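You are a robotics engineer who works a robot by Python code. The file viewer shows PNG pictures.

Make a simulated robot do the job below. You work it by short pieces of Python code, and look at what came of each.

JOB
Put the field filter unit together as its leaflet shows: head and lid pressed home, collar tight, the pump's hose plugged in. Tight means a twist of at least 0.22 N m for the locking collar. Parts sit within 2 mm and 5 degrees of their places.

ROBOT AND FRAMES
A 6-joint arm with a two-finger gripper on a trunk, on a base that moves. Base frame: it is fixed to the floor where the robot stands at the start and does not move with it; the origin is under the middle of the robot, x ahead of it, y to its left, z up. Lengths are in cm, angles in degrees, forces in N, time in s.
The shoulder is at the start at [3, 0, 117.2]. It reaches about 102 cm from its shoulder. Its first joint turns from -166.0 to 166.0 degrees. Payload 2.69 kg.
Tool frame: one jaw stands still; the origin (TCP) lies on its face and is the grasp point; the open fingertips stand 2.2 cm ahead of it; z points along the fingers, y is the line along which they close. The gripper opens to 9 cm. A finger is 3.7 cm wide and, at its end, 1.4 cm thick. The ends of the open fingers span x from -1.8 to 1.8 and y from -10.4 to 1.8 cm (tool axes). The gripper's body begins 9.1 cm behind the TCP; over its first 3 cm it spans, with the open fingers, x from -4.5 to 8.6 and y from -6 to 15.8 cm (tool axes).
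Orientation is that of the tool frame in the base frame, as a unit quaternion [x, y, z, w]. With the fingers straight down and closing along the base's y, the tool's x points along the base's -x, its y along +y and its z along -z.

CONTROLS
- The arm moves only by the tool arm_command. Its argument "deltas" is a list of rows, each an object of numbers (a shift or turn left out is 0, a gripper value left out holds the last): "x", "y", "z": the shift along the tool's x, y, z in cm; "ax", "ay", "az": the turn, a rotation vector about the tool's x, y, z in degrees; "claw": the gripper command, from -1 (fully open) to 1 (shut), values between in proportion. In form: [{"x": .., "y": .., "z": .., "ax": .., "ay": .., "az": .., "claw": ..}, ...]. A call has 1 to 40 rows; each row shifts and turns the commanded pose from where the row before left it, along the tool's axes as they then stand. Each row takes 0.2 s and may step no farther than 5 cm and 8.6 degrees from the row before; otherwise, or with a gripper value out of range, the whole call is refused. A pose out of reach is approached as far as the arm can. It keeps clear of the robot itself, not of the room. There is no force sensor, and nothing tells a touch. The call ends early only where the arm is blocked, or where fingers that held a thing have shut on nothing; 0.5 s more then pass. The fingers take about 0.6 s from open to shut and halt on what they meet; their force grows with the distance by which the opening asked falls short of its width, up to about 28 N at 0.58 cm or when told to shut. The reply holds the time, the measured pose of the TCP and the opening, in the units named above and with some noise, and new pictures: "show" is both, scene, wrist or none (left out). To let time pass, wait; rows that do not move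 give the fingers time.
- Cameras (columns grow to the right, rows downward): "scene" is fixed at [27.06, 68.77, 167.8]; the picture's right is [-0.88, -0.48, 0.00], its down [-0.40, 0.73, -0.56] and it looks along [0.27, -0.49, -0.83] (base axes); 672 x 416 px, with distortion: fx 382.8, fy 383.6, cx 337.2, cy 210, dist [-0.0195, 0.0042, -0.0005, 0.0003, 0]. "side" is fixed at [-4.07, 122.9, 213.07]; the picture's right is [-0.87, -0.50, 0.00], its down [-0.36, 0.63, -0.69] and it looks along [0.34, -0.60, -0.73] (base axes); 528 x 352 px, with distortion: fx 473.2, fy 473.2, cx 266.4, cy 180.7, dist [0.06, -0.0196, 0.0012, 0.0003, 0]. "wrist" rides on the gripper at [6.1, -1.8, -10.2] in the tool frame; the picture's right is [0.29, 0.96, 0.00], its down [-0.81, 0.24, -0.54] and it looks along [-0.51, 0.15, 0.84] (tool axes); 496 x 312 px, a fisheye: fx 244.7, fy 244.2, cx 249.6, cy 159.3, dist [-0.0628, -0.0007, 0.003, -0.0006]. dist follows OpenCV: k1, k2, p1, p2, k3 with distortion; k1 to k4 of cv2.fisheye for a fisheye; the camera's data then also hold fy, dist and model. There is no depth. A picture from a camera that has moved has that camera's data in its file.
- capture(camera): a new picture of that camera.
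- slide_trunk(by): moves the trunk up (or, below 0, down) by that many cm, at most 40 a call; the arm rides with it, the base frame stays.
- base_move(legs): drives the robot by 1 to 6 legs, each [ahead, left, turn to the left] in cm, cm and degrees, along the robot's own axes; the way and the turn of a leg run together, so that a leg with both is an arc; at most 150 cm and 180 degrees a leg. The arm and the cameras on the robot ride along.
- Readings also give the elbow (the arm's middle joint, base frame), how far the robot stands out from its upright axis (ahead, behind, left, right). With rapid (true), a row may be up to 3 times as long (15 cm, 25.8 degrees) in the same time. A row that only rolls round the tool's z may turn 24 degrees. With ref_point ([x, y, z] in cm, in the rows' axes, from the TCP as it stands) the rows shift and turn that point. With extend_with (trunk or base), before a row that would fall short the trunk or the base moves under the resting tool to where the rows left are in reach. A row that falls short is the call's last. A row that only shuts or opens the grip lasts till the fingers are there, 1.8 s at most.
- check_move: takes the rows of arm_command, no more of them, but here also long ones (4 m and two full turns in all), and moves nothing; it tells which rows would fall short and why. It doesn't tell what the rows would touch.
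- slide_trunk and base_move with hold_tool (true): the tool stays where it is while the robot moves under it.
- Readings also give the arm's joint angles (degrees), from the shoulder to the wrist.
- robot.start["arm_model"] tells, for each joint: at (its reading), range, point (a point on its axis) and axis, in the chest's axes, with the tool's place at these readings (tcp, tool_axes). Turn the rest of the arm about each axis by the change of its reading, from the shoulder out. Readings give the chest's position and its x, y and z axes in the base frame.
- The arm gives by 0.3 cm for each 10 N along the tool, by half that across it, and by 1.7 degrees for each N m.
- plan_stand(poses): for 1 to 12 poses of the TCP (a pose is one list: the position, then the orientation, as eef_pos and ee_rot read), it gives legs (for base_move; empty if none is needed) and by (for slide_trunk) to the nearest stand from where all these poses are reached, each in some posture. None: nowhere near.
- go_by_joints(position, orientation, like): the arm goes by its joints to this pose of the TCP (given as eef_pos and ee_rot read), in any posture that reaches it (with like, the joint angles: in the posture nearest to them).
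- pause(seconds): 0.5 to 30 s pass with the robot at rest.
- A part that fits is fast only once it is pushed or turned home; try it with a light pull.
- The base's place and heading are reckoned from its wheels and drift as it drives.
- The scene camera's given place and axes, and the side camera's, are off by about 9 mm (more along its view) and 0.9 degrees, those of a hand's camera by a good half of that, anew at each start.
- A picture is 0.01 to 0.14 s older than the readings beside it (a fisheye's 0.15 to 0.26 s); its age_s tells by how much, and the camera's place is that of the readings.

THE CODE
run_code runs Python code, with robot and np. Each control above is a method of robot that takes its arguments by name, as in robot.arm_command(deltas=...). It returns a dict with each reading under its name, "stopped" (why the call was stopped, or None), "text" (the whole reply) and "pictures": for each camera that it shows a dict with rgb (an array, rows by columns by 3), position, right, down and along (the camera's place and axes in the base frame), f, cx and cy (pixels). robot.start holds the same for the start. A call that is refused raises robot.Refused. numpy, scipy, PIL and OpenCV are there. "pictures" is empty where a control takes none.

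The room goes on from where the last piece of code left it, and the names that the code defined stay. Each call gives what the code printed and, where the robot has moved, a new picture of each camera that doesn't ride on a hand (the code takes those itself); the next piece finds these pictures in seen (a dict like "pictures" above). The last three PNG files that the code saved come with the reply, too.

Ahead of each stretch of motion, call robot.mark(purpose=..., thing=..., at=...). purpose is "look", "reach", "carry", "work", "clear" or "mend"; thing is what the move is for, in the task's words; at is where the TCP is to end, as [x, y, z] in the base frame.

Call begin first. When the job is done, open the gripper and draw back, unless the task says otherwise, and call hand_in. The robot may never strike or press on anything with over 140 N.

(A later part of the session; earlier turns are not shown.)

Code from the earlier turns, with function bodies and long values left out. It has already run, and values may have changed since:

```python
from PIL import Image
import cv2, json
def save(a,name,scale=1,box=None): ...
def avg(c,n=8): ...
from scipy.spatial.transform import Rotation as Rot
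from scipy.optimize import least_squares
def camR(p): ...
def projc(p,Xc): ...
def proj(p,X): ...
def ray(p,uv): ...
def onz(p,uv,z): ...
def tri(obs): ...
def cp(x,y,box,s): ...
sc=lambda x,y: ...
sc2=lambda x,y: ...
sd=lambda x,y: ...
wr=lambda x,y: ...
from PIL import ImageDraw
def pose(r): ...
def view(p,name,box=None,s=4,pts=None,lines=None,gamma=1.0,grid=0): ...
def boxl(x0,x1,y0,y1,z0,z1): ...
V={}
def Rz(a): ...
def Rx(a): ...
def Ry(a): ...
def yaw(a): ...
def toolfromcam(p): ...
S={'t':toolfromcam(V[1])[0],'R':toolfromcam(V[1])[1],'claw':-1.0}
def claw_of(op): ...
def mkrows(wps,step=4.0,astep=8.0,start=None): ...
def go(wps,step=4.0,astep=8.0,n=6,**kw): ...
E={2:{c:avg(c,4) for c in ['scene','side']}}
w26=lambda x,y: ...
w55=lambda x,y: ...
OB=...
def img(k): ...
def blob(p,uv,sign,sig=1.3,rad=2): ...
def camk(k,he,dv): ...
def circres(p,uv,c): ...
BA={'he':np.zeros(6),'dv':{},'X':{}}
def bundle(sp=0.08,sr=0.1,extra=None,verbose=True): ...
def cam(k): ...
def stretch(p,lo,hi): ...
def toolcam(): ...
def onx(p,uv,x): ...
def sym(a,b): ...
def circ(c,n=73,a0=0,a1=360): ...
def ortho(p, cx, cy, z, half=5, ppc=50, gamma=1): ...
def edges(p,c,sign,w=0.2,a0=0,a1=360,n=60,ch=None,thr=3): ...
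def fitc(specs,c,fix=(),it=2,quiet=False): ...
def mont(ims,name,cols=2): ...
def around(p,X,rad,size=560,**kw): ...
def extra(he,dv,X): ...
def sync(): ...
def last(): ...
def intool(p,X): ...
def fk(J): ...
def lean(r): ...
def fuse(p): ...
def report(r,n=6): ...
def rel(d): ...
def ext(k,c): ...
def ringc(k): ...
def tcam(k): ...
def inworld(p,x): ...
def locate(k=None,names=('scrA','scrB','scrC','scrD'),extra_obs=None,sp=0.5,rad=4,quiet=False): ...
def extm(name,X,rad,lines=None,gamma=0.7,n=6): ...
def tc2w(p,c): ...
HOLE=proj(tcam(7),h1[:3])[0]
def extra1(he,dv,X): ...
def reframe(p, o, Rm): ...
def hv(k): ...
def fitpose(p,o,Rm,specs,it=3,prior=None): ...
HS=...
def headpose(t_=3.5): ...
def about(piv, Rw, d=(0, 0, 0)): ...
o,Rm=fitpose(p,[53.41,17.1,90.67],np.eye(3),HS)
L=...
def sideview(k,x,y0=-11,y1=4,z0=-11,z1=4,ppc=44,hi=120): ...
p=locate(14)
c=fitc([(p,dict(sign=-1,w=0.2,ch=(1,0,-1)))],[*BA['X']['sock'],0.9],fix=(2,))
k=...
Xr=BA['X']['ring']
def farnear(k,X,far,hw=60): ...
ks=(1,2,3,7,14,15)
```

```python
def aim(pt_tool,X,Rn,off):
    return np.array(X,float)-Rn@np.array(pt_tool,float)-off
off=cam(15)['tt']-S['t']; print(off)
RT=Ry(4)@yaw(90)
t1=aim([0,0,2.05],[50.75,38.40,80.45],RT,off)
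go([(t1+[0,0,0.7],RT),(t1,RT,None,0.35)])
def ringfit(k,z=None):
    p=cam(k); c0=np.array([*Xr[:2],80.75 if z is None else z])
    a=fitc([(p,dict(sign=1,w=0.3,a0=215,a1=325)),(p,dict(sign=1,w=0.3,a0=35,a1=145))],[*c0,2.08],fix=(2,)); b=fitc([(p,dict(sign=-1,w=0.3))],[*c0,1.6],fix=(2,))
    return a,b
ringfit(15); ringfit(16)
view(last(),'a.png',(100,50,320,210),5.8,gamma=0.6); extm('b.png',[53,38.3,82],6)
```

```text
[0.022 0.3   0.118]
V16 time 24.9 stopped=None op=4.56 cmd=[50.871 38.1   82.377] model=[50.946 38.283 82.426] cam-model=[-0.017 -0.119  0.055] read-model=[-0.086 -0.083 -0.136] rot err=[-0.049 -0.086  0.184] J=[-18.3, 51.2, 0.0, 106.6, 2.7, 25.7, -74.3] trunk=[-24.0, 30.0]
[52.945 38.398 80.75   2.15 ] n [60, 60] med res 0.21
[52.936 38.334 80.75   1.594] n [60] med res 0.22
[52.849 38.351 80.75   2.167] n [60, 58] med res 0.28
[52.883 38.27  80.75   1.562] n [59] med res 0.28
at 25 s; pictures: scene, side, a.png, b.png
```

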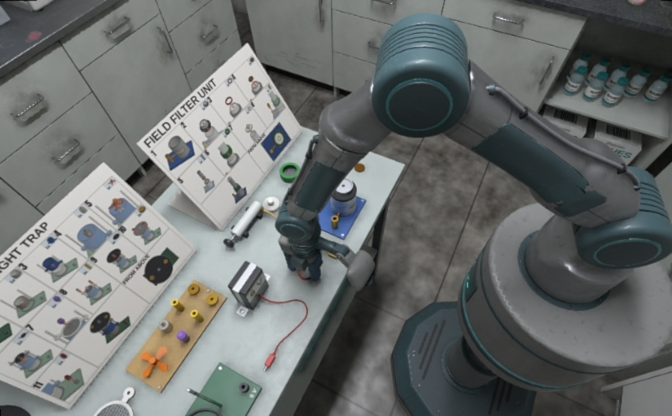

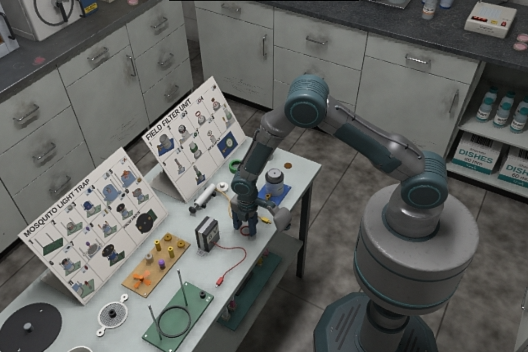

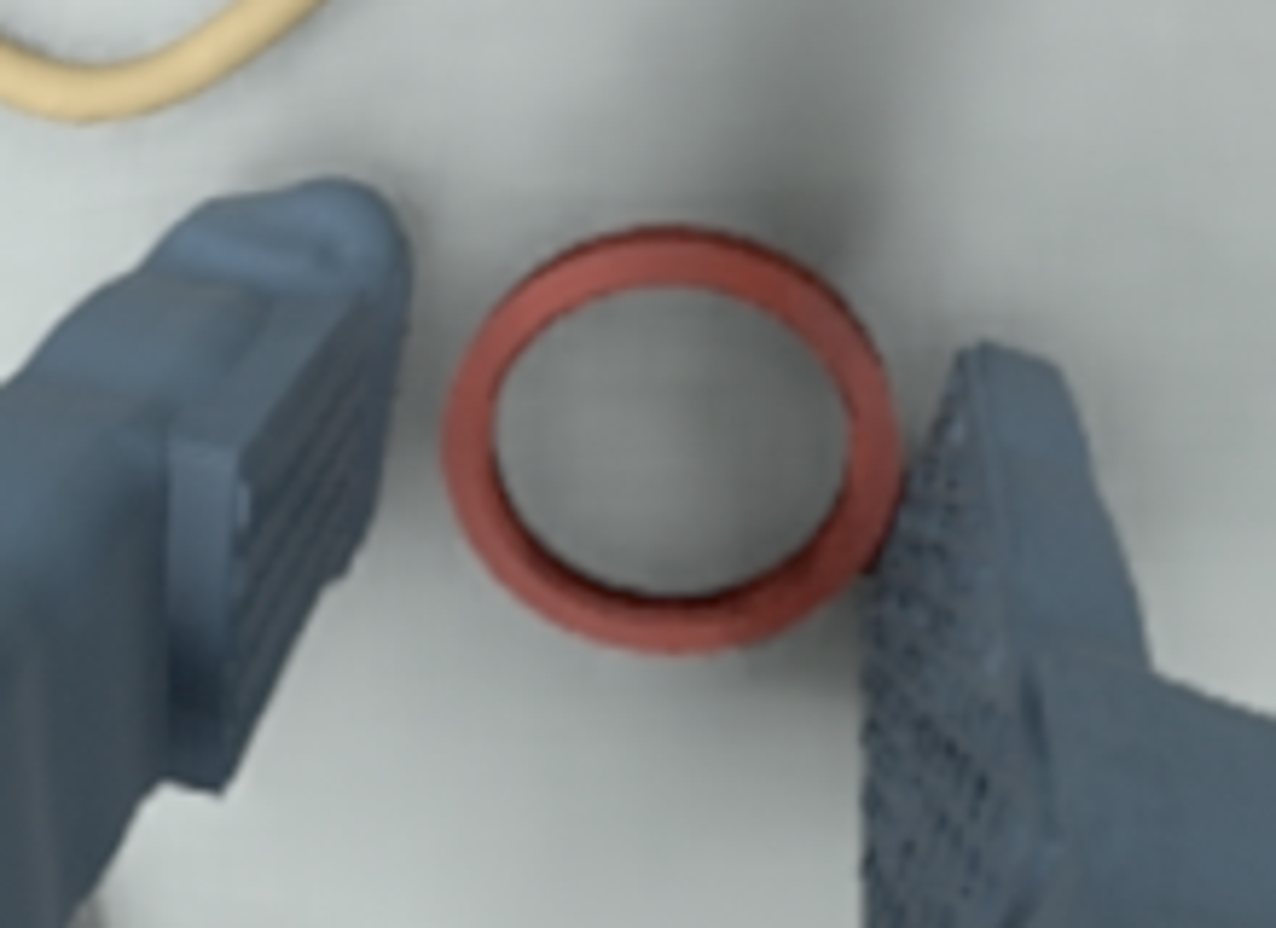

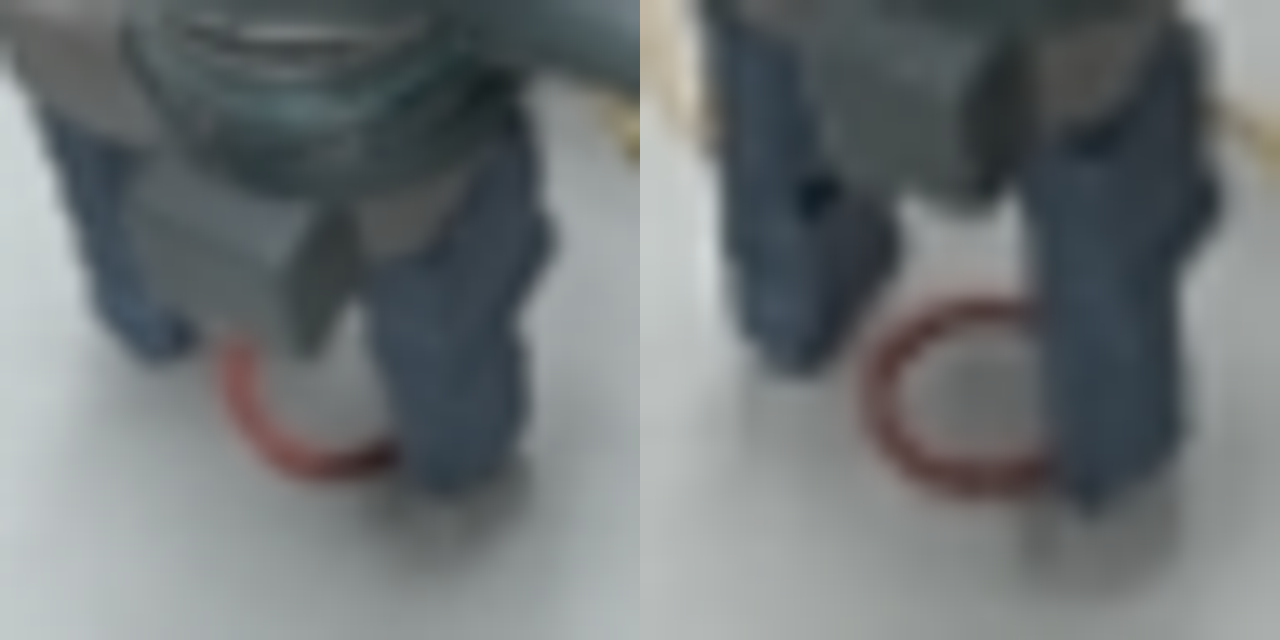

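```python
go([(rel([-0.1,0,-0.3]),None)])
ringfit(16); ringfit(17)
for k in(15,16,17): print(V[k]['r']['chest axes'],V[k]['r']['chest position'])
view(last(),'a.png',(100,50,320,210),5.8,gamma=0.6); extm('b.png',[53,38.3,82],6)
def shift(k1,k2,box):
    a=V[k1]['rgb'].mean(2).astype(np.float32); b=V[k2]['rgb'].mean(2).astype(np.float32)
    x0,y0,x1,y1=box; W=np.float32([[1,0,x0],[0,1,y0]])
    m=cv2.matchTemplate(b[max(0,y0-10):y1+10,max(0,x0-10):x1+10],a[y0:y1,x0:x1],cv2.TM_CCOEFF_NORMED); _,_,_,l=cv2.minMaxLoc(m); W[0,2]=max(0,x0-10)+l[0]; W[1,2]=max(0,y0-10)+l[1]
    cc,W=cv2.findTransformECC(a[y0:y1,x0:x1],b,W,cv2.MOTION_TRANSLATION,(3,100,1e-6),None,3)
    u=np.array([(x0+x1-1)/2,(y0+y1-1)/2]); return u,u+W[:,2]-[x0,y0]
view(V[17],'c.png',s=2.6,grid=50)
```

```text
V17 time 25.4 stopped=None op=4.56 cmd=[50.771 38.1   82.077] model=[50.838 38.282 82.131] cam-model=[ 0.048 -0.003  0.157] read-model=[ 0.082 -0.022  0.089] rot err=[-0.106 -0.245  0.283] J=[-18.4, 51.3, 0.0, 106.7, 2.7, 25.4, -74.3] trunk=[-24.0, 30.0]
[52.849 38.351 80.75   2.167] n [60, 58] med res 0.28
[52.883 38.27  80.75   1.562] n [59] med res 0.28
[52.857 38.332 80.75   2.144] n [60, 60] med res 0.26
[52.878 38.258 80.75   1.541] n [60] med res 0.29
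[[1.0, 0.0004, -0.0031], [-0.0004, 1.0, -0.0009], [0.0031, 0.0009, 1.0]] [0.25, 21.85, 117.12]
[[1.0, 0.0003, -0.0033], [-0.0003, 1.0, -0.001], [0.0033, 0.001, 1.0]] [0.28, 21.86, 117.12]
[[1.0, 0.0003, -0.0032], [-0.0003, 1.0, -0.001], [0.0032, 0.001, 1.0]] [0.26, 21.87, 117.13]
at 25 s; pictures: scene, side, a.png, b.png, c.png
```

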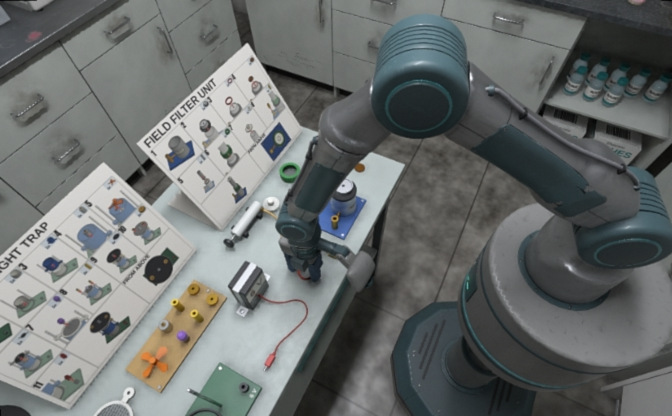

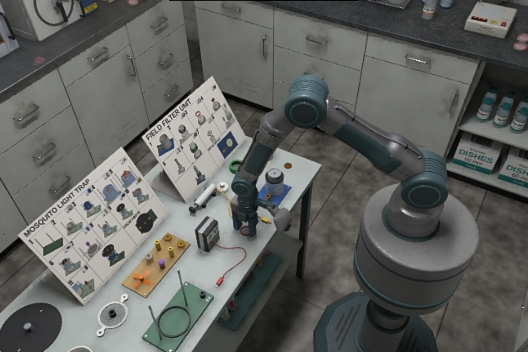

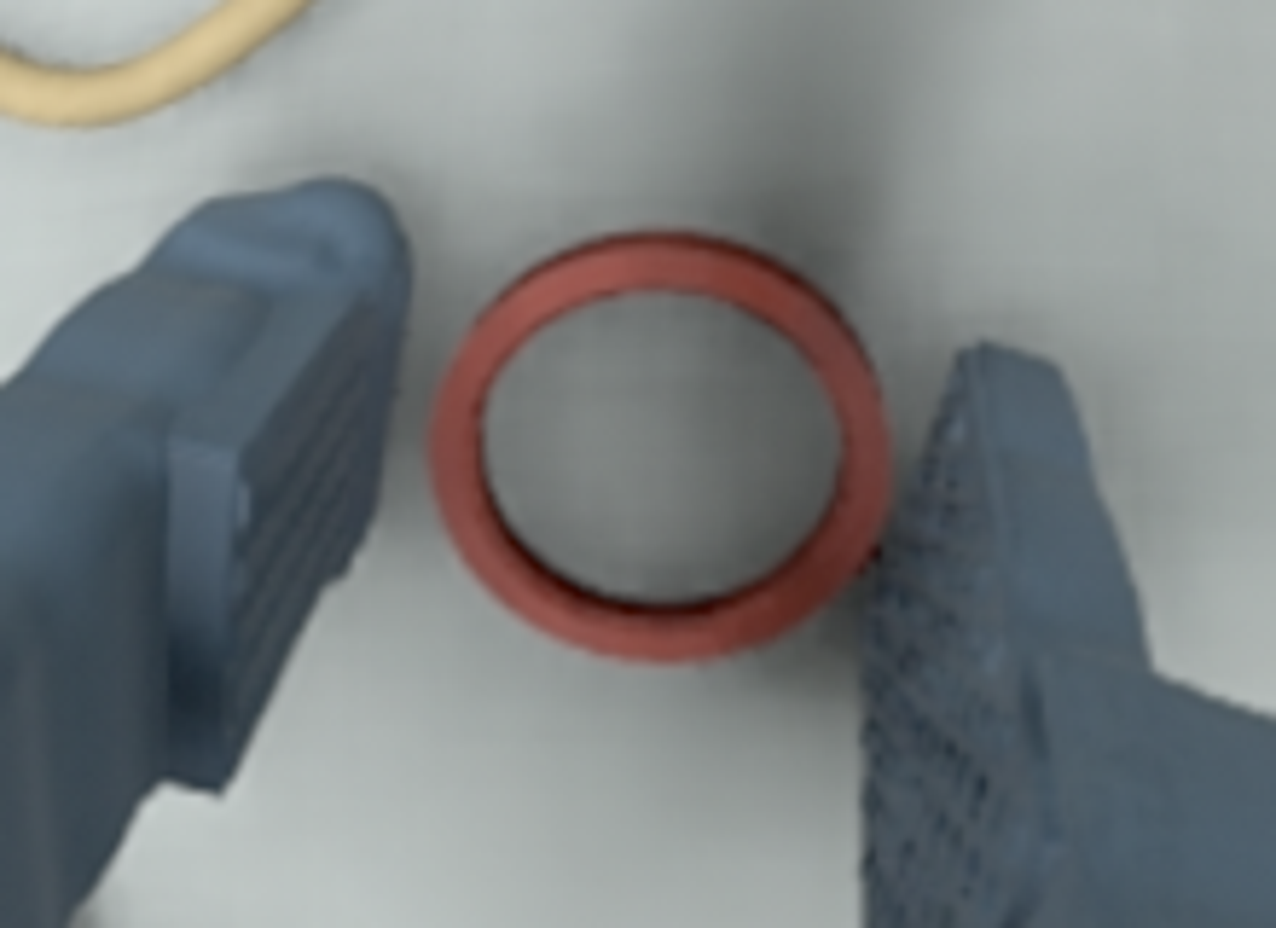

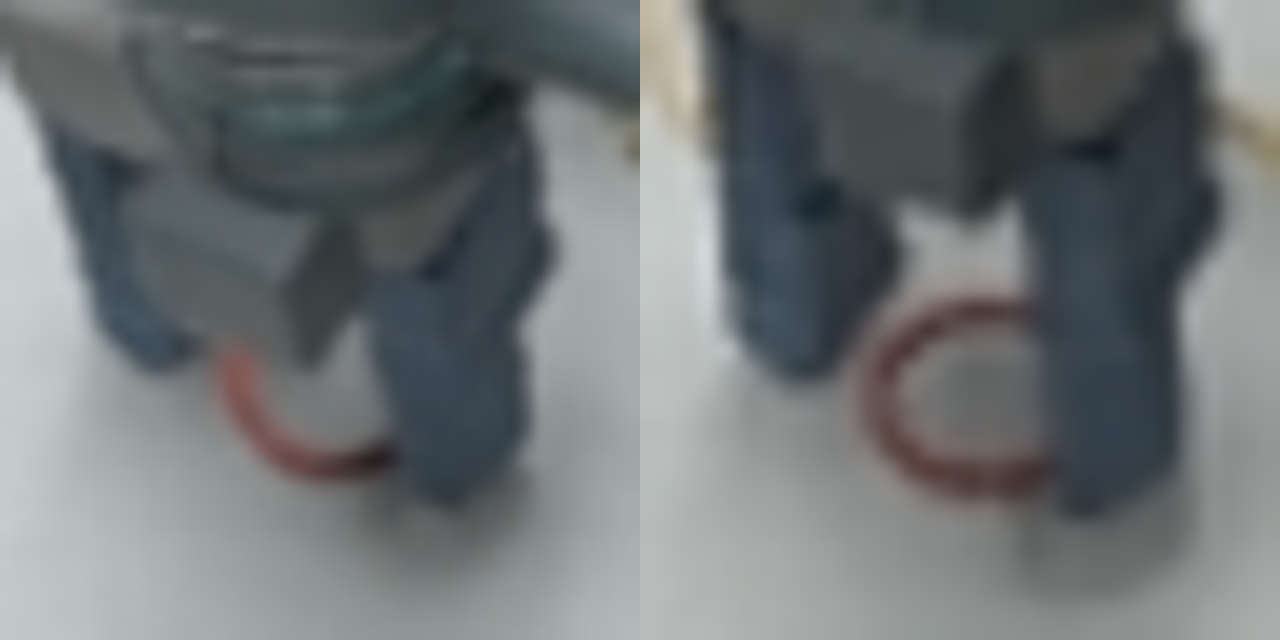

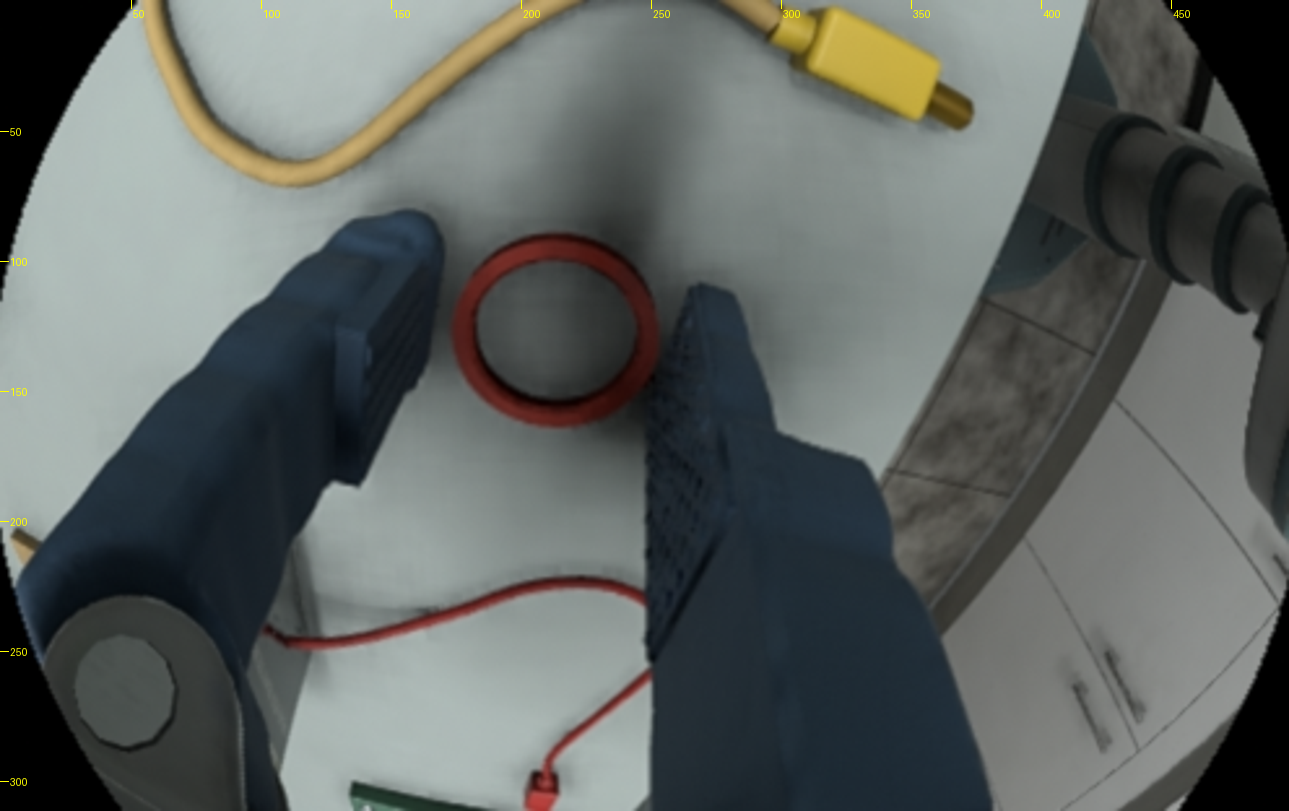

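```python
def relpose(k1,k2,patches):
    p1=cam(k1); D=[]
    for box,z in patches:
        u,v=shift(k1,k2,box); D.append((onz(p1,u,z),v))
    def f(d):
        p=camk(k2,BA['he'],d); return np.concatenate([proj(p,X)[0]-v for X,v in D])
    s=least_squares(f,np.zeros(6),loss='soft_l1',f_scale=0.1); BA['dv'][k2]=s.x; p2=cam(k2)
    print('moved',p2['tt']-p1['tt'],'turned',Rot.from_matrix(p2['Rt']@p1['Rt'].T).as_rotvec(degrees=True),'res',s.fun.round(2))
    return p2
relpose(16,17,[((345,18,382,55),81.2),((90,50,135,78),80.7),((185,84,240,108),80.75),((190,145,240,170),80.75),((405,245,445,298),55),((370,170,392,200),0),((200,288,218,305),81.2)]);
```

```text
moved [-0.085 -0.015 -0.147] turned [0.036 0.005 0.02 ] res [ 0.03 -0.04  0.14  0.1  -0.17 -0.08  0.08  0.05  0.02  0.02 -0.02 -0.05 -0.18  0.02]
at 25 s; pictures: none, as the robot has not moved
```

```python
go([(rel([0,0,0]),None,3.7)])
ringfit(18)
view(last(),'a.png',(100,50,320,210),5.8,gamma=0.6); extm('b.png',[53,38.3,82],6)
```

```text
V18 time 26.2 stopped=None op=3.92 cmd=[50.771 38.1   82.077] model=[50.838 38.274 82.133] cam-model=[0.06  0.03  0.201] read-model=[ 0.072 -0.014  0.097] rot err=[-0.007 -0.374  0.101] J=[-18.4, 51.3, 0.0, 106.8, 2.7, 25.2, -74.2] trunk=[-24.0, 30.0]
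[52.632 38.346 80.75   2.163] n [60, 56] med res 0.21
[52.672 38.259 80.75   1.553] n [59] med res 0.31
at 26 s; pictures: scene, side, a.png, b.png
```

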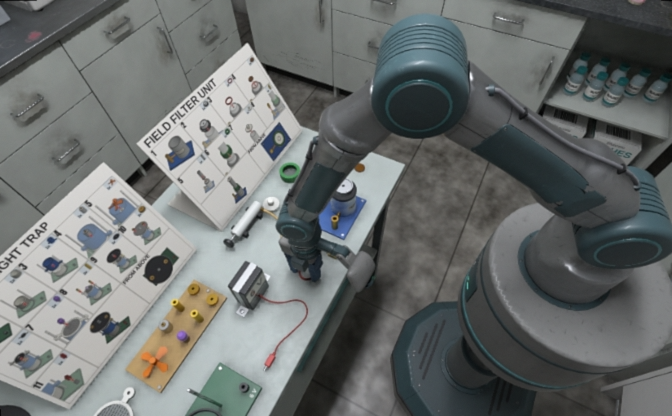

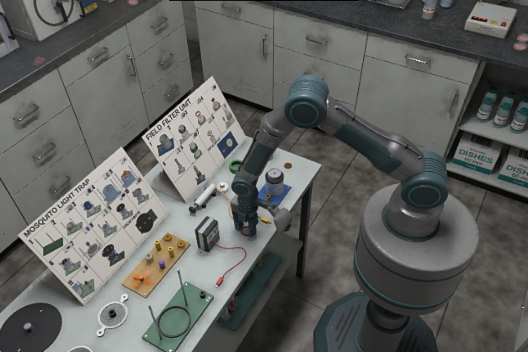

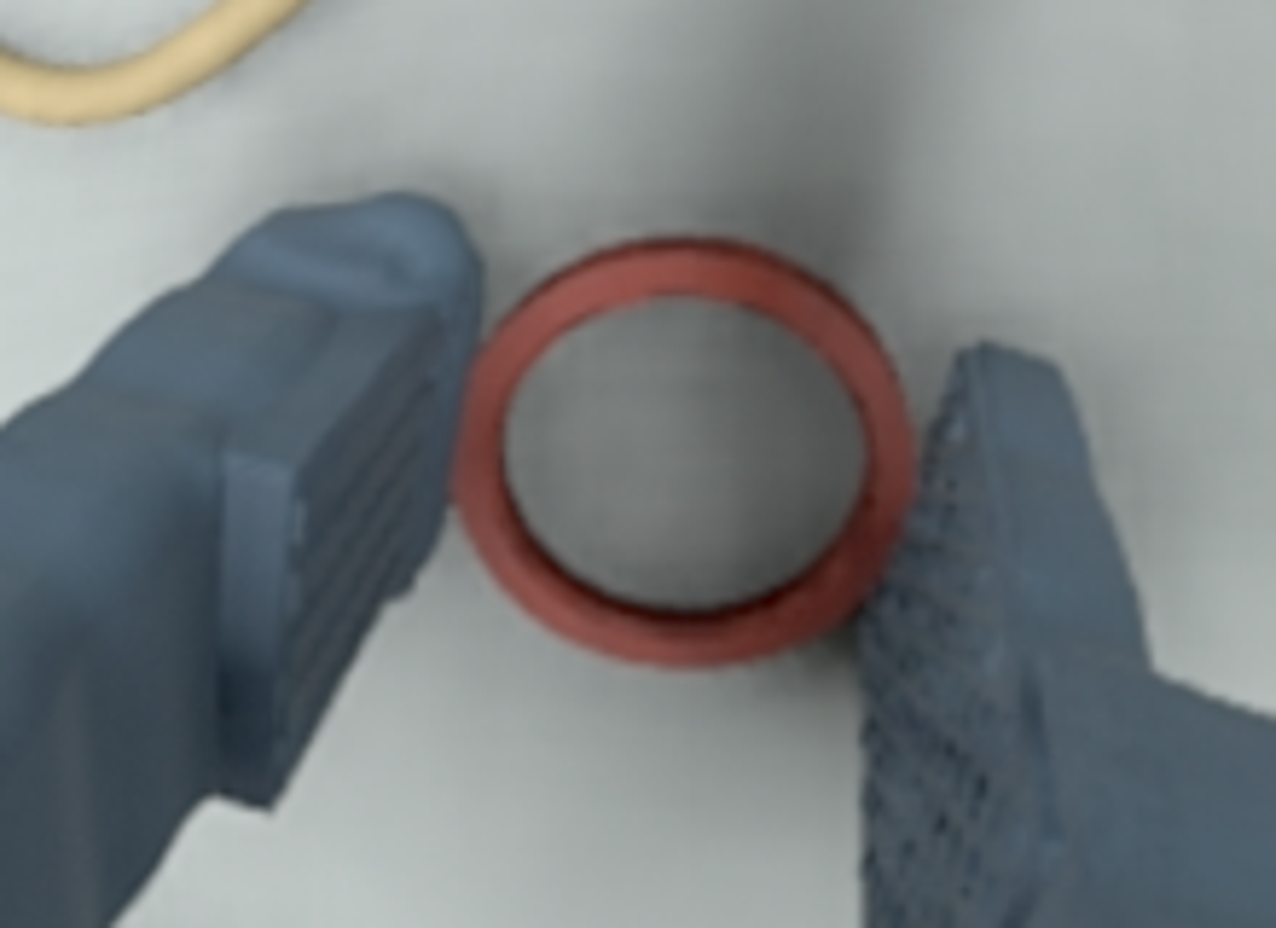

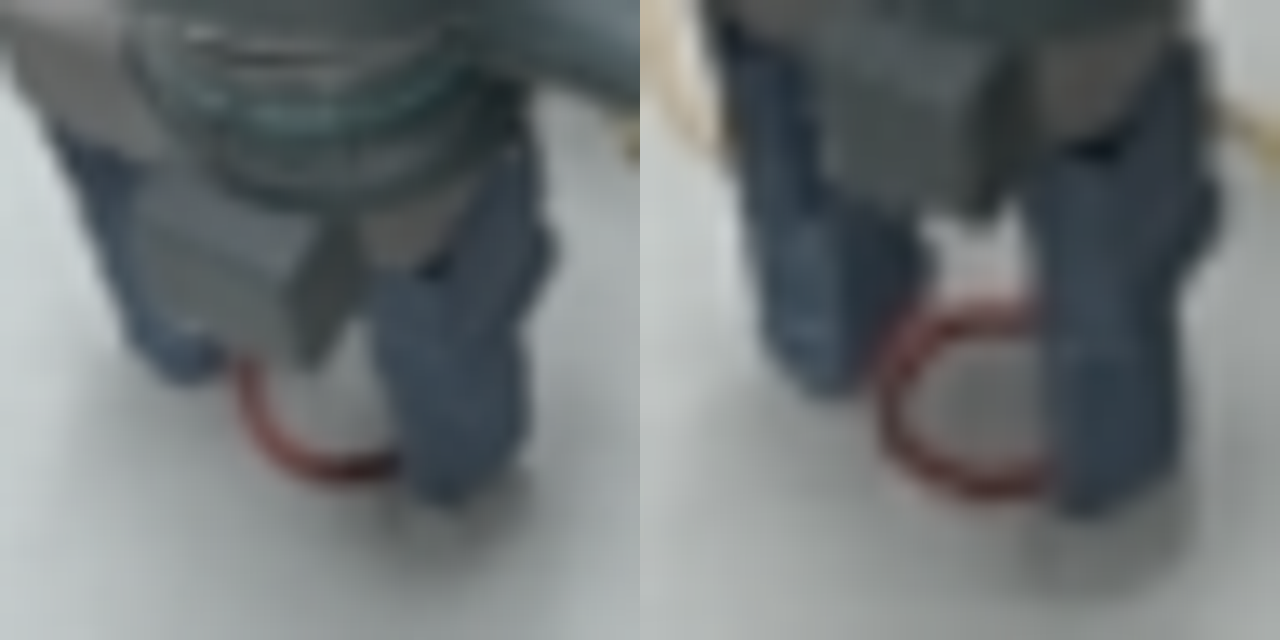

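```python
PT=[((345,18,382,55),81.2),((90,50,135,78),80.7),((405,245,445,298),55),((370,170,392,200),0),((200,288,218,305),81.2)]
relpose(17,18,PT)
robot.mark(purpose='carry',thing='red sealing ring',at=[51.5,17.1,93.0])
go([(rel([0,0,0.8]),None),(rel([0,-0.5,3.5]),None)])
print(shift(18,19,(190,86,245,106)),shift(18,19,(195,148,240,170)))
view(last(),'a.png',(100,50,320,210),5,gamma=0.6); extm('b.png',[53,38,84],6)
```

```text
moved [-0.025  0.016 -0.043] turned [ 0.05  -0.192 -0.003] res [-0.01 -0.01  0.04 -0.   -0.03 -0.03  0.05 -0.03 -0.06  0.06]
V19 time 27.1 stopped=None op=3.92 cmd=[50.771 37.6   85.577] model=[50.83  37.769 85.64 ] cam-model=[-0.005 -0.015  0.292] read-model=[ 0.    -0.049  0.25 ] rot err=[-0.068 -0.247  0.108] J=[-17.8, 46.7, 0.0, 108.4, 2.3, 28.3, -74.4] trunk=[-24.0, 30.0]
(array([217. ,  95.5]), array([218.741,  94.634])) (array([217. , 158.5]), array([215.824, 159.678]))
at 27 s; pictures: scene, side, a.png, b.png
```

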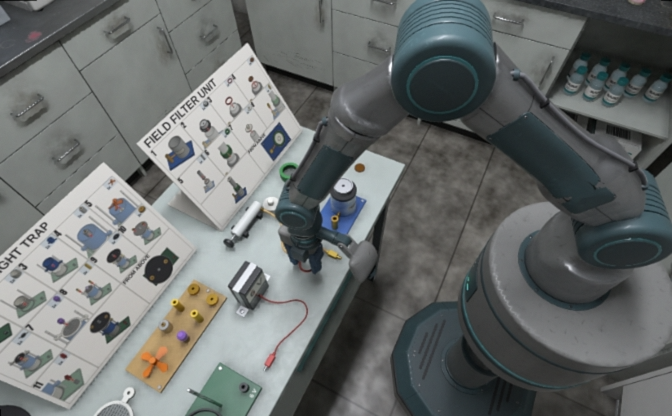

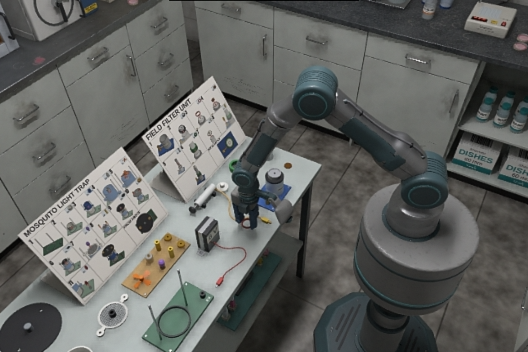

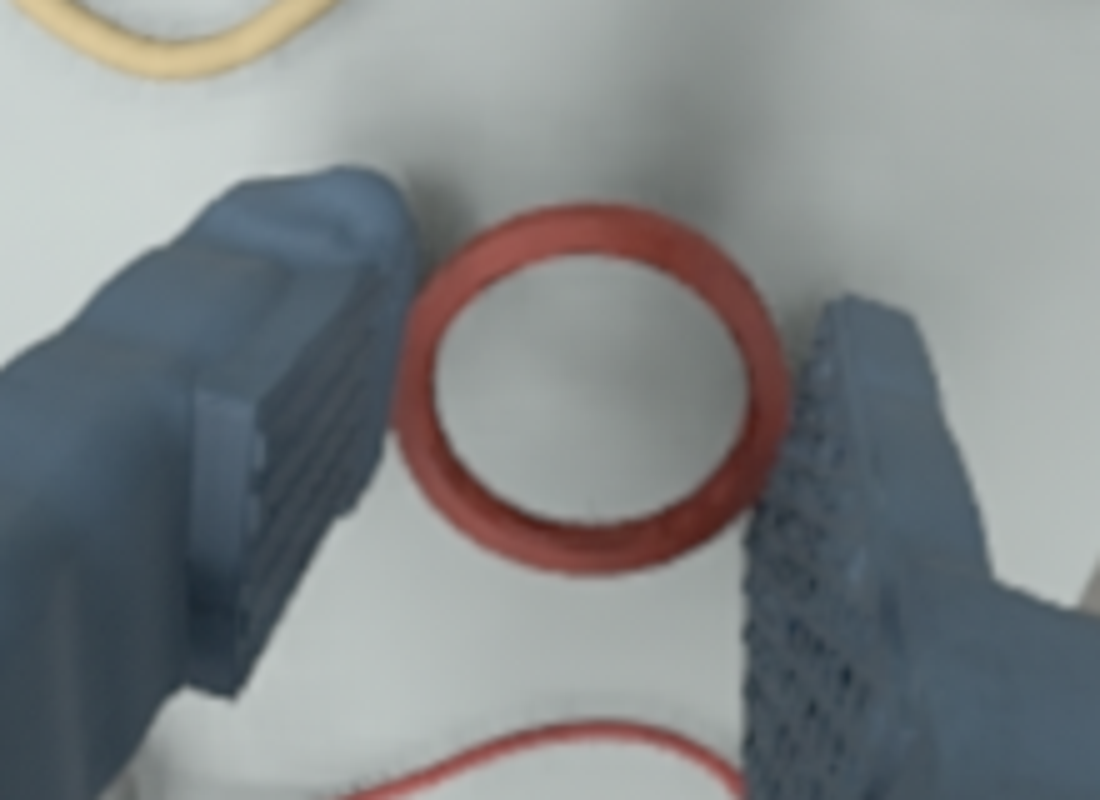

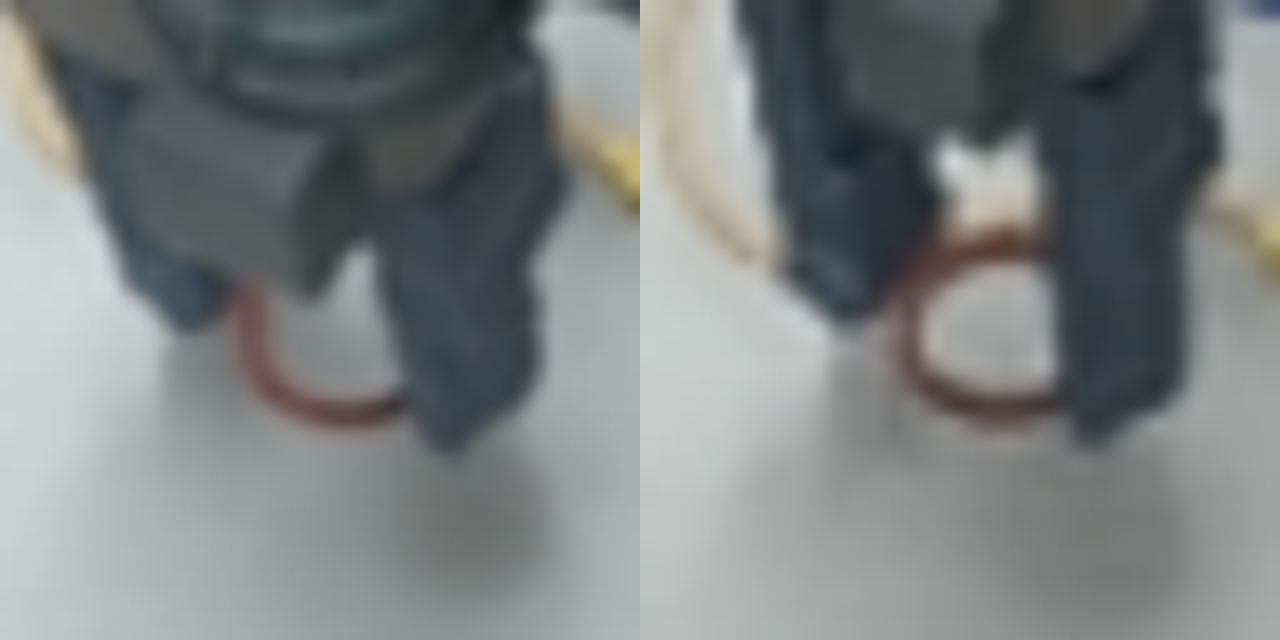

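```python
p18=cam(18); a,b=ringfit(18,80.6); cr=(a[:3]+b[:3])/2; print(cr,p18['tt'])
RING_T=intool(p18,cr); RING_R=p18['Rt'].T; print(RING_T)
HC=BA['X']['hole'].copy()
off=np.array([0.0,0.05,0.05])
t1=aim(RING_T,HC+[0,0,0.3+0.2+1.0],RT,off); print(t1)
go([([51.0,32,92],None),([51.3,24,95],None),(t1+[0,0.6,0.7],None),(t1,None)])
p=locate(None,('scrA','scrB')); print('ring - hole',inworld(p,RING_T)-HC)
view(p,'a.png',(120,20,320,200),6,gamma=0.8,pts=[HC],lines=[circ([*HC[:2],HC[2]+0.3,2.2]),circ([*HC[:2],HC[2]+0.3,2.45])]); extm('b.png',[53.4,17,91],6)
```

```text
[52.596 38.44  80.6    2.206] n [60, 56] med res 0.2
[52.64  38.359 80.6    1.58 ] n [59] med res 0.31
[52.618 38.4   80.6  ] [50.833 38.259 82.247]
[-0.133 -1.889  1.527]
[51.63  16.932 93.721]
V20 time 29.8 stopped=None op=3.92 cmd=[51.63  16.932 93.721] model=[51.689 17.013 93.794] cam-model=[-0.143 -0.083 -0.072] read-model=[-0.139  0.007 -0.154] rot err=[-0.053 -0.276  0.242] J=[5.5, 36.3, 0.0, 112.4, -0.7, 34.9, -95.1] trunk=[-24.0, 30.0]
located [51.507 16.898 93.729] minus model [-0.182 -0.115 -0.065] res [-0.02  0.07  0.02 -0.07]
ring - hole [-0.115 -0.08   1.467]
at 30 s; pictures: scene, side, a.png, b.png
```

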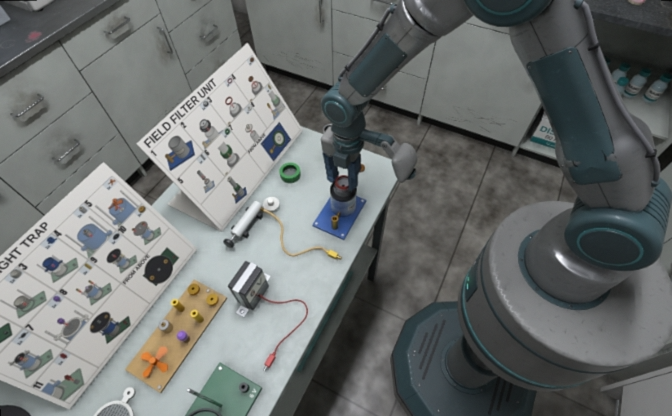

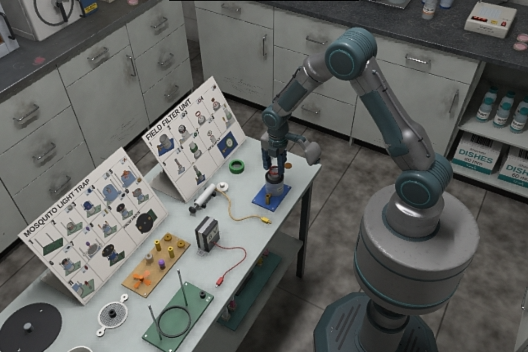

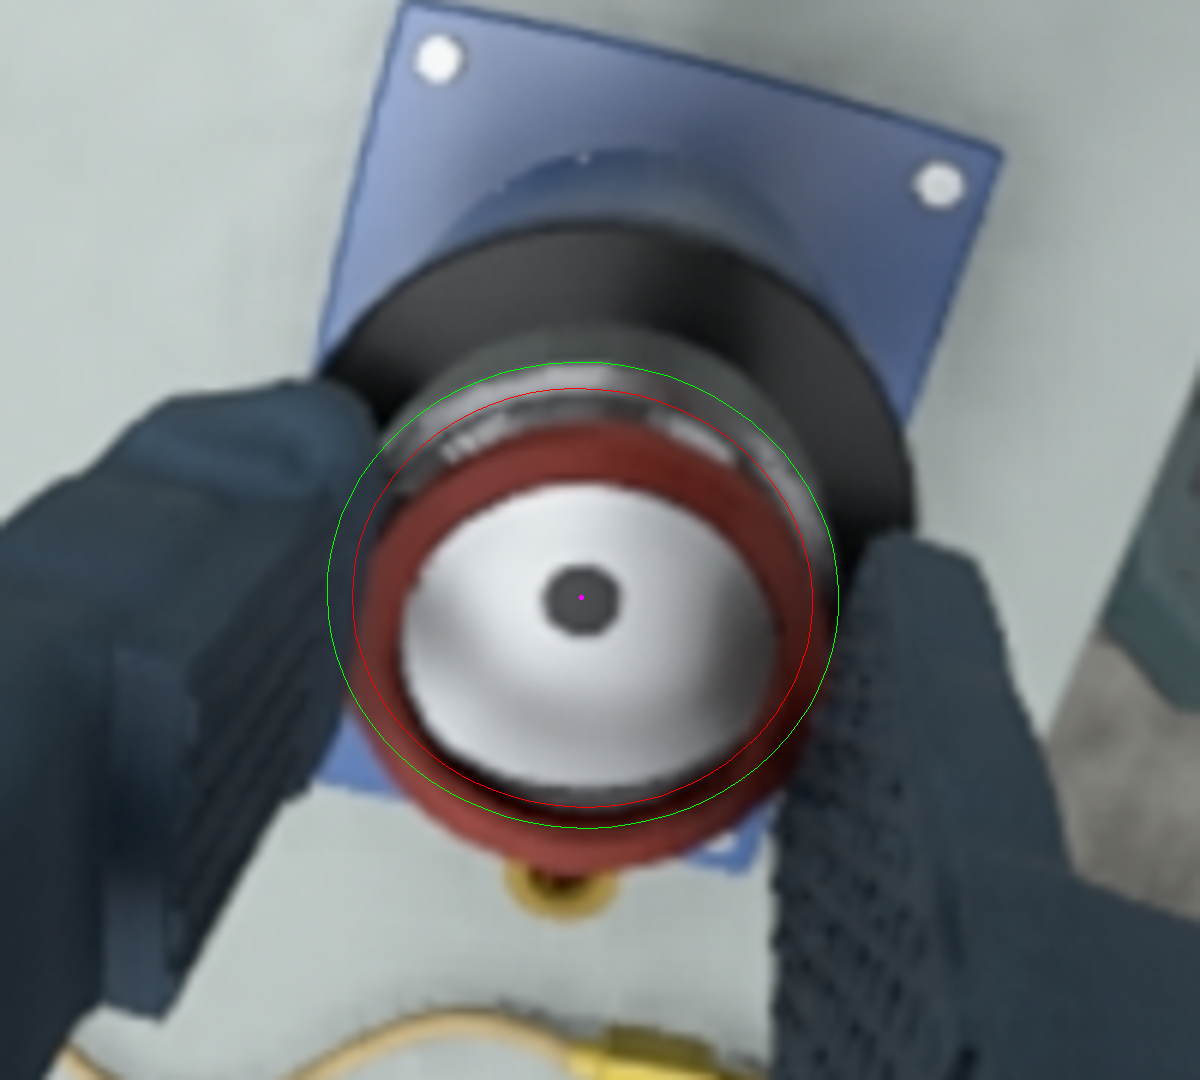

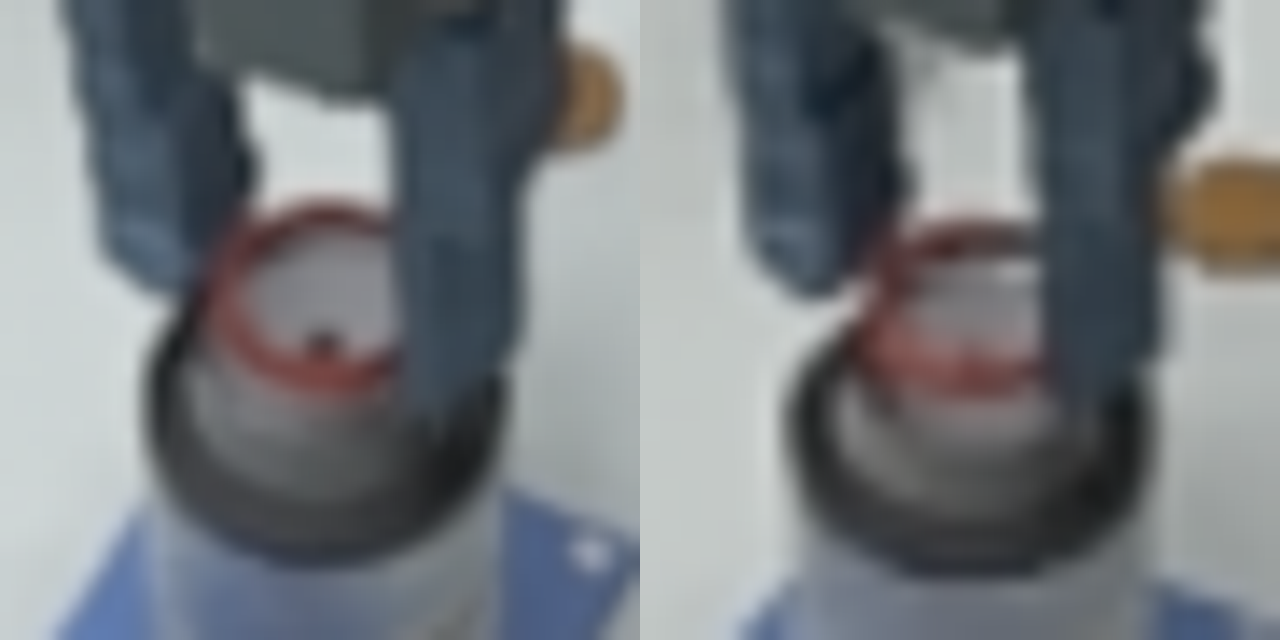

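```python
go([(rel([0.1,0.12,-0.92]),None,None,0.5)])
def holeobs(k):
    p=cam(k); c=fitc([(p,dict(sign=1,w=0.25,n=30))],[*HC,0.385],fix=(2,),quiet=True); return proj(p,c[:3])[0]
p=locate(None,('scrA','scrB')); p=locate(None,('scrA','scrB'),{'hole':holeobs(max(V))}); Xg=inworld(p,RING_T); print('ring - hole',Xg-HC)
b=fitc([(p,dict(sign=-1,w=0.25,a0=150,a1=390))],[*Xg,1.6],fix=(2,)); print(b[:3]-HC)
view(p,'a.png',(150,60,290,180),9,gamma=0.6,pts=[HC],lines=[circ([*HC[:2],HC[2]+0.3,2.2]),circ([*HC[:2],HC[2]+0.3,2.45])]); extm('b.png',[53.4,17,91],6)
```

```text
V21 time 30.5 stopped=None op=3.92 cmd=[51.73  17.052 92.801] model=[51.798 17.124 92.869] cam-model=[-0.23   0.064 -0.183] read-model=[-0.118 -0.124 -0.219] rot err=[ 0.032 -0.197  0.18 ] J=[5.4, 37.4, 0.0, 112.2, -0.6, 34.0, -95.0] trunk=[-24.0, 30.0]
located [51.625 17.131 93.054] minus model [-0.173  0.007  0.185] res [-0.    0.02  0.   -0.02]
located [51.618 17.119 93.029] minus model [-0.18  -0.004  0.16 ] res [ 0.03  0.07 -0.07 -0.02  0.02 -0.03]
ring - hole [-0.006  0.145  0.765]
[53.409 17.252 91.38   1.629] n [60] med res 0.24
[0.002 0.138 0.765]
at 31 s; pictures: scene, side, a.png, b.png
```

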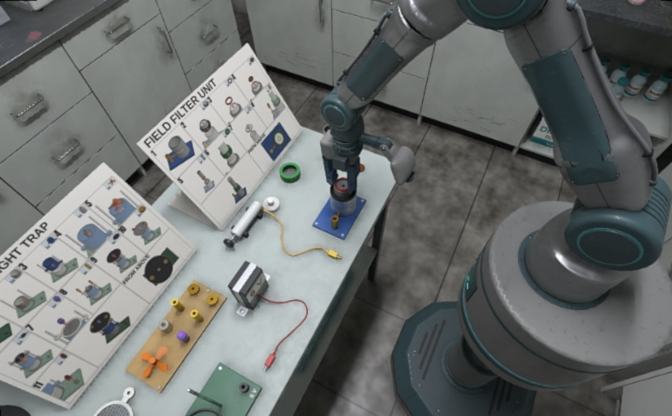

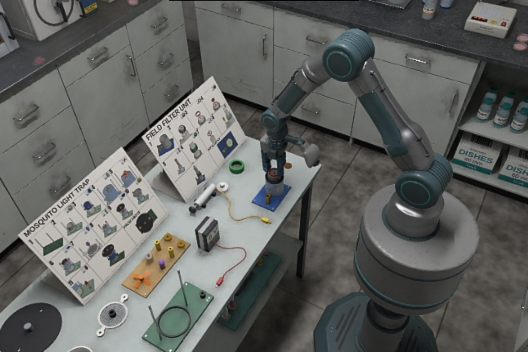

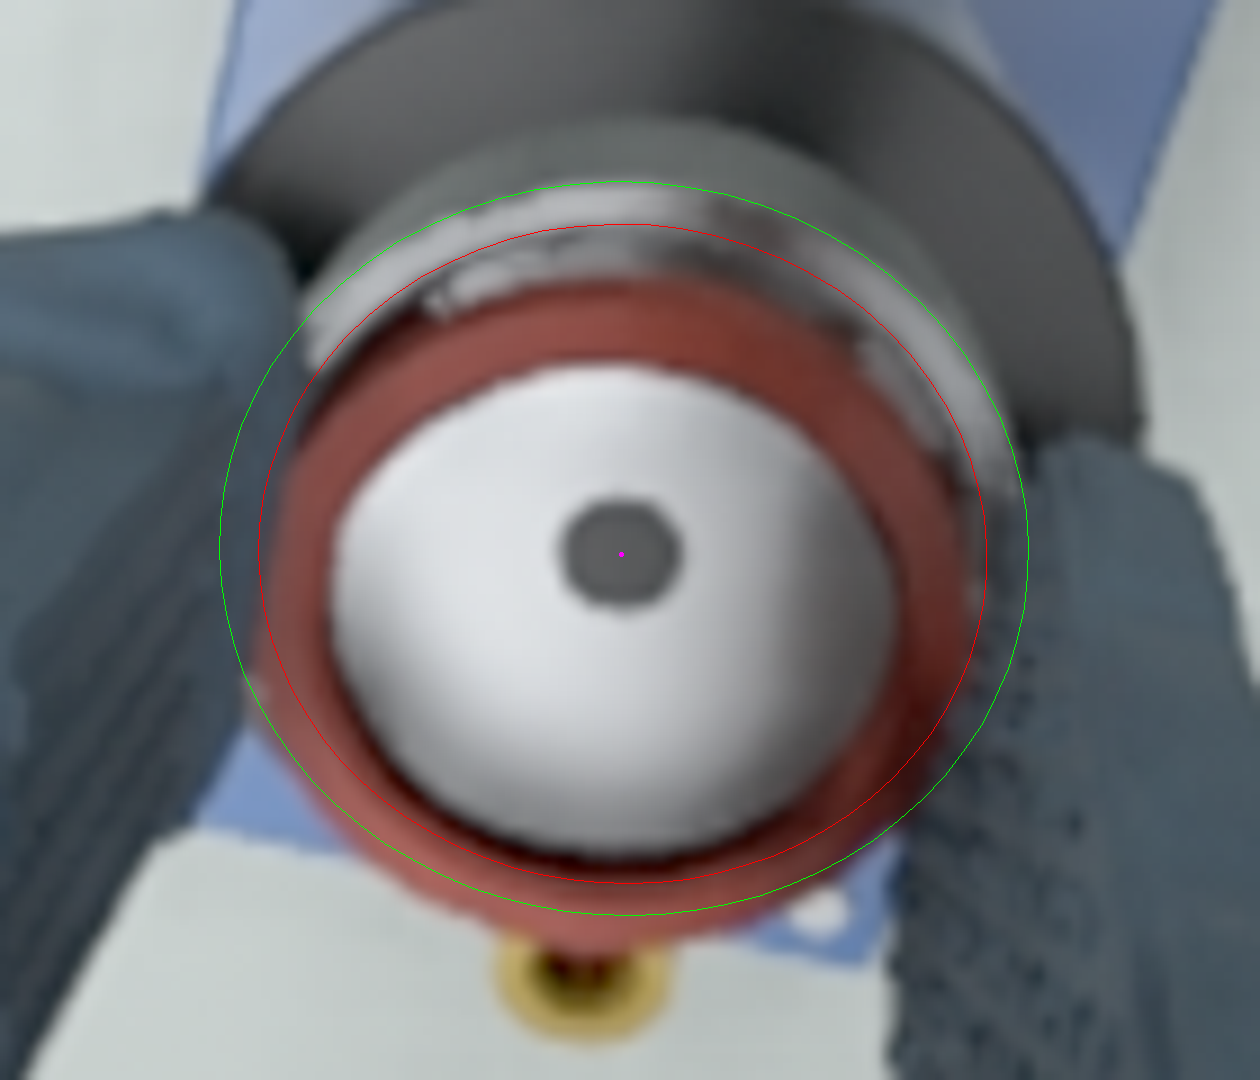

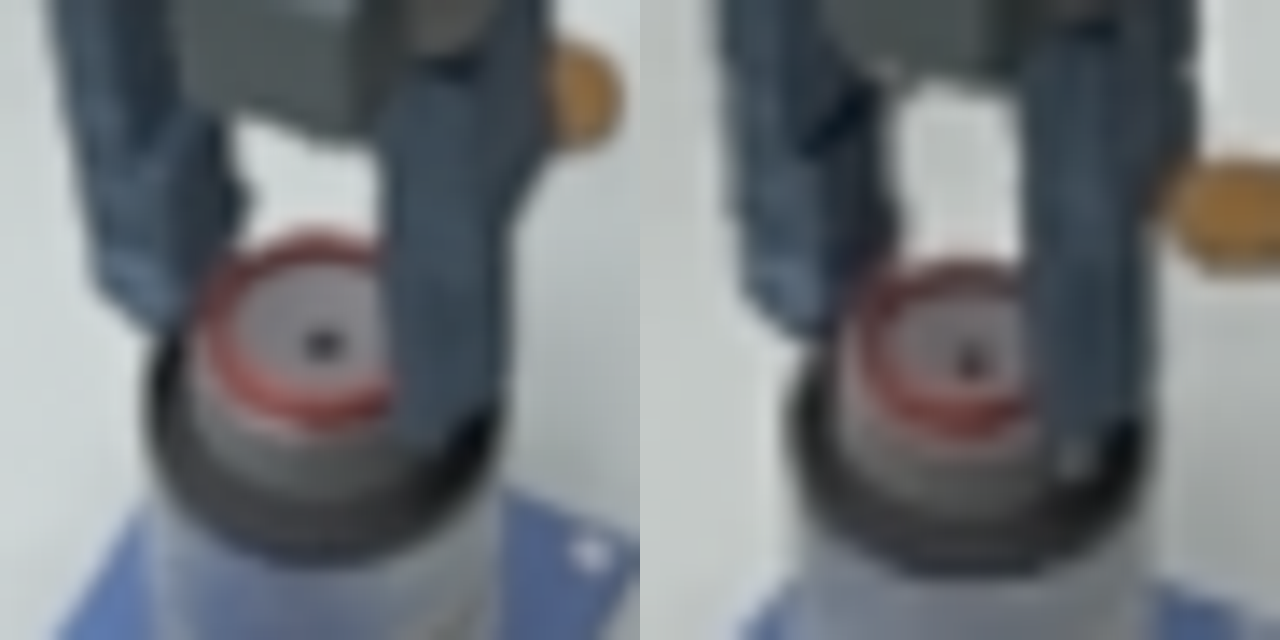

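```python
go([(rel([0,-0.17,-0.08]),None)])
def ringchk():
    k=max(V); p=locate(None,('scrA','scrB'),quiet=True); p=locate(None,('scrA','scrB'),{'hole':holeobs(k)},sp=0.12); Xg=inworld(p,RING_T)
    b=fitc([(p,dict(sign=-1,w=0.25,a0=150,a1=390))],[*Xg,1.6],fix=(2,)); print('ring - hole',b[:3]-HC)
    view(p,'a.png',(150,60,290,180),9,gamma=0.6,pts=[HC],lines=[circ([*HC[:2],HC[2]+0.3,2.2]),circ([*HC[:2],HC[2]+0.3,2.45])]); extm('b.png',[53.4,17,91],6)
ringchk()
```

```text
V22 time 30.9 stopped=None op=3.92 cmd=[51.73  16.882 92.721] model=[51.78  16.963 92.799] cam-model=[-0.226  0.208 -0.114] read-model=[-0.12   0.017 -0.159] rot err=[ 0.05  -0.229  0.187] J=[5.4, 37.4, 0.0, 112.2, -0.6, 33.9, -95.1] trunk=[-24.0, 30.0]
located [51.648 17.142 92.84 ] minus model [-0.131  0.179  0.041] res [ 0.08  0.11 -0.13  0.01  0.03 -0.06]
[53.444 17.273 91.193  1.623] n [60] med res 0.24
ring - hole [0.036 0.158 0.578]
at 31 s; pictures: scene, side, a.png, b.png
```

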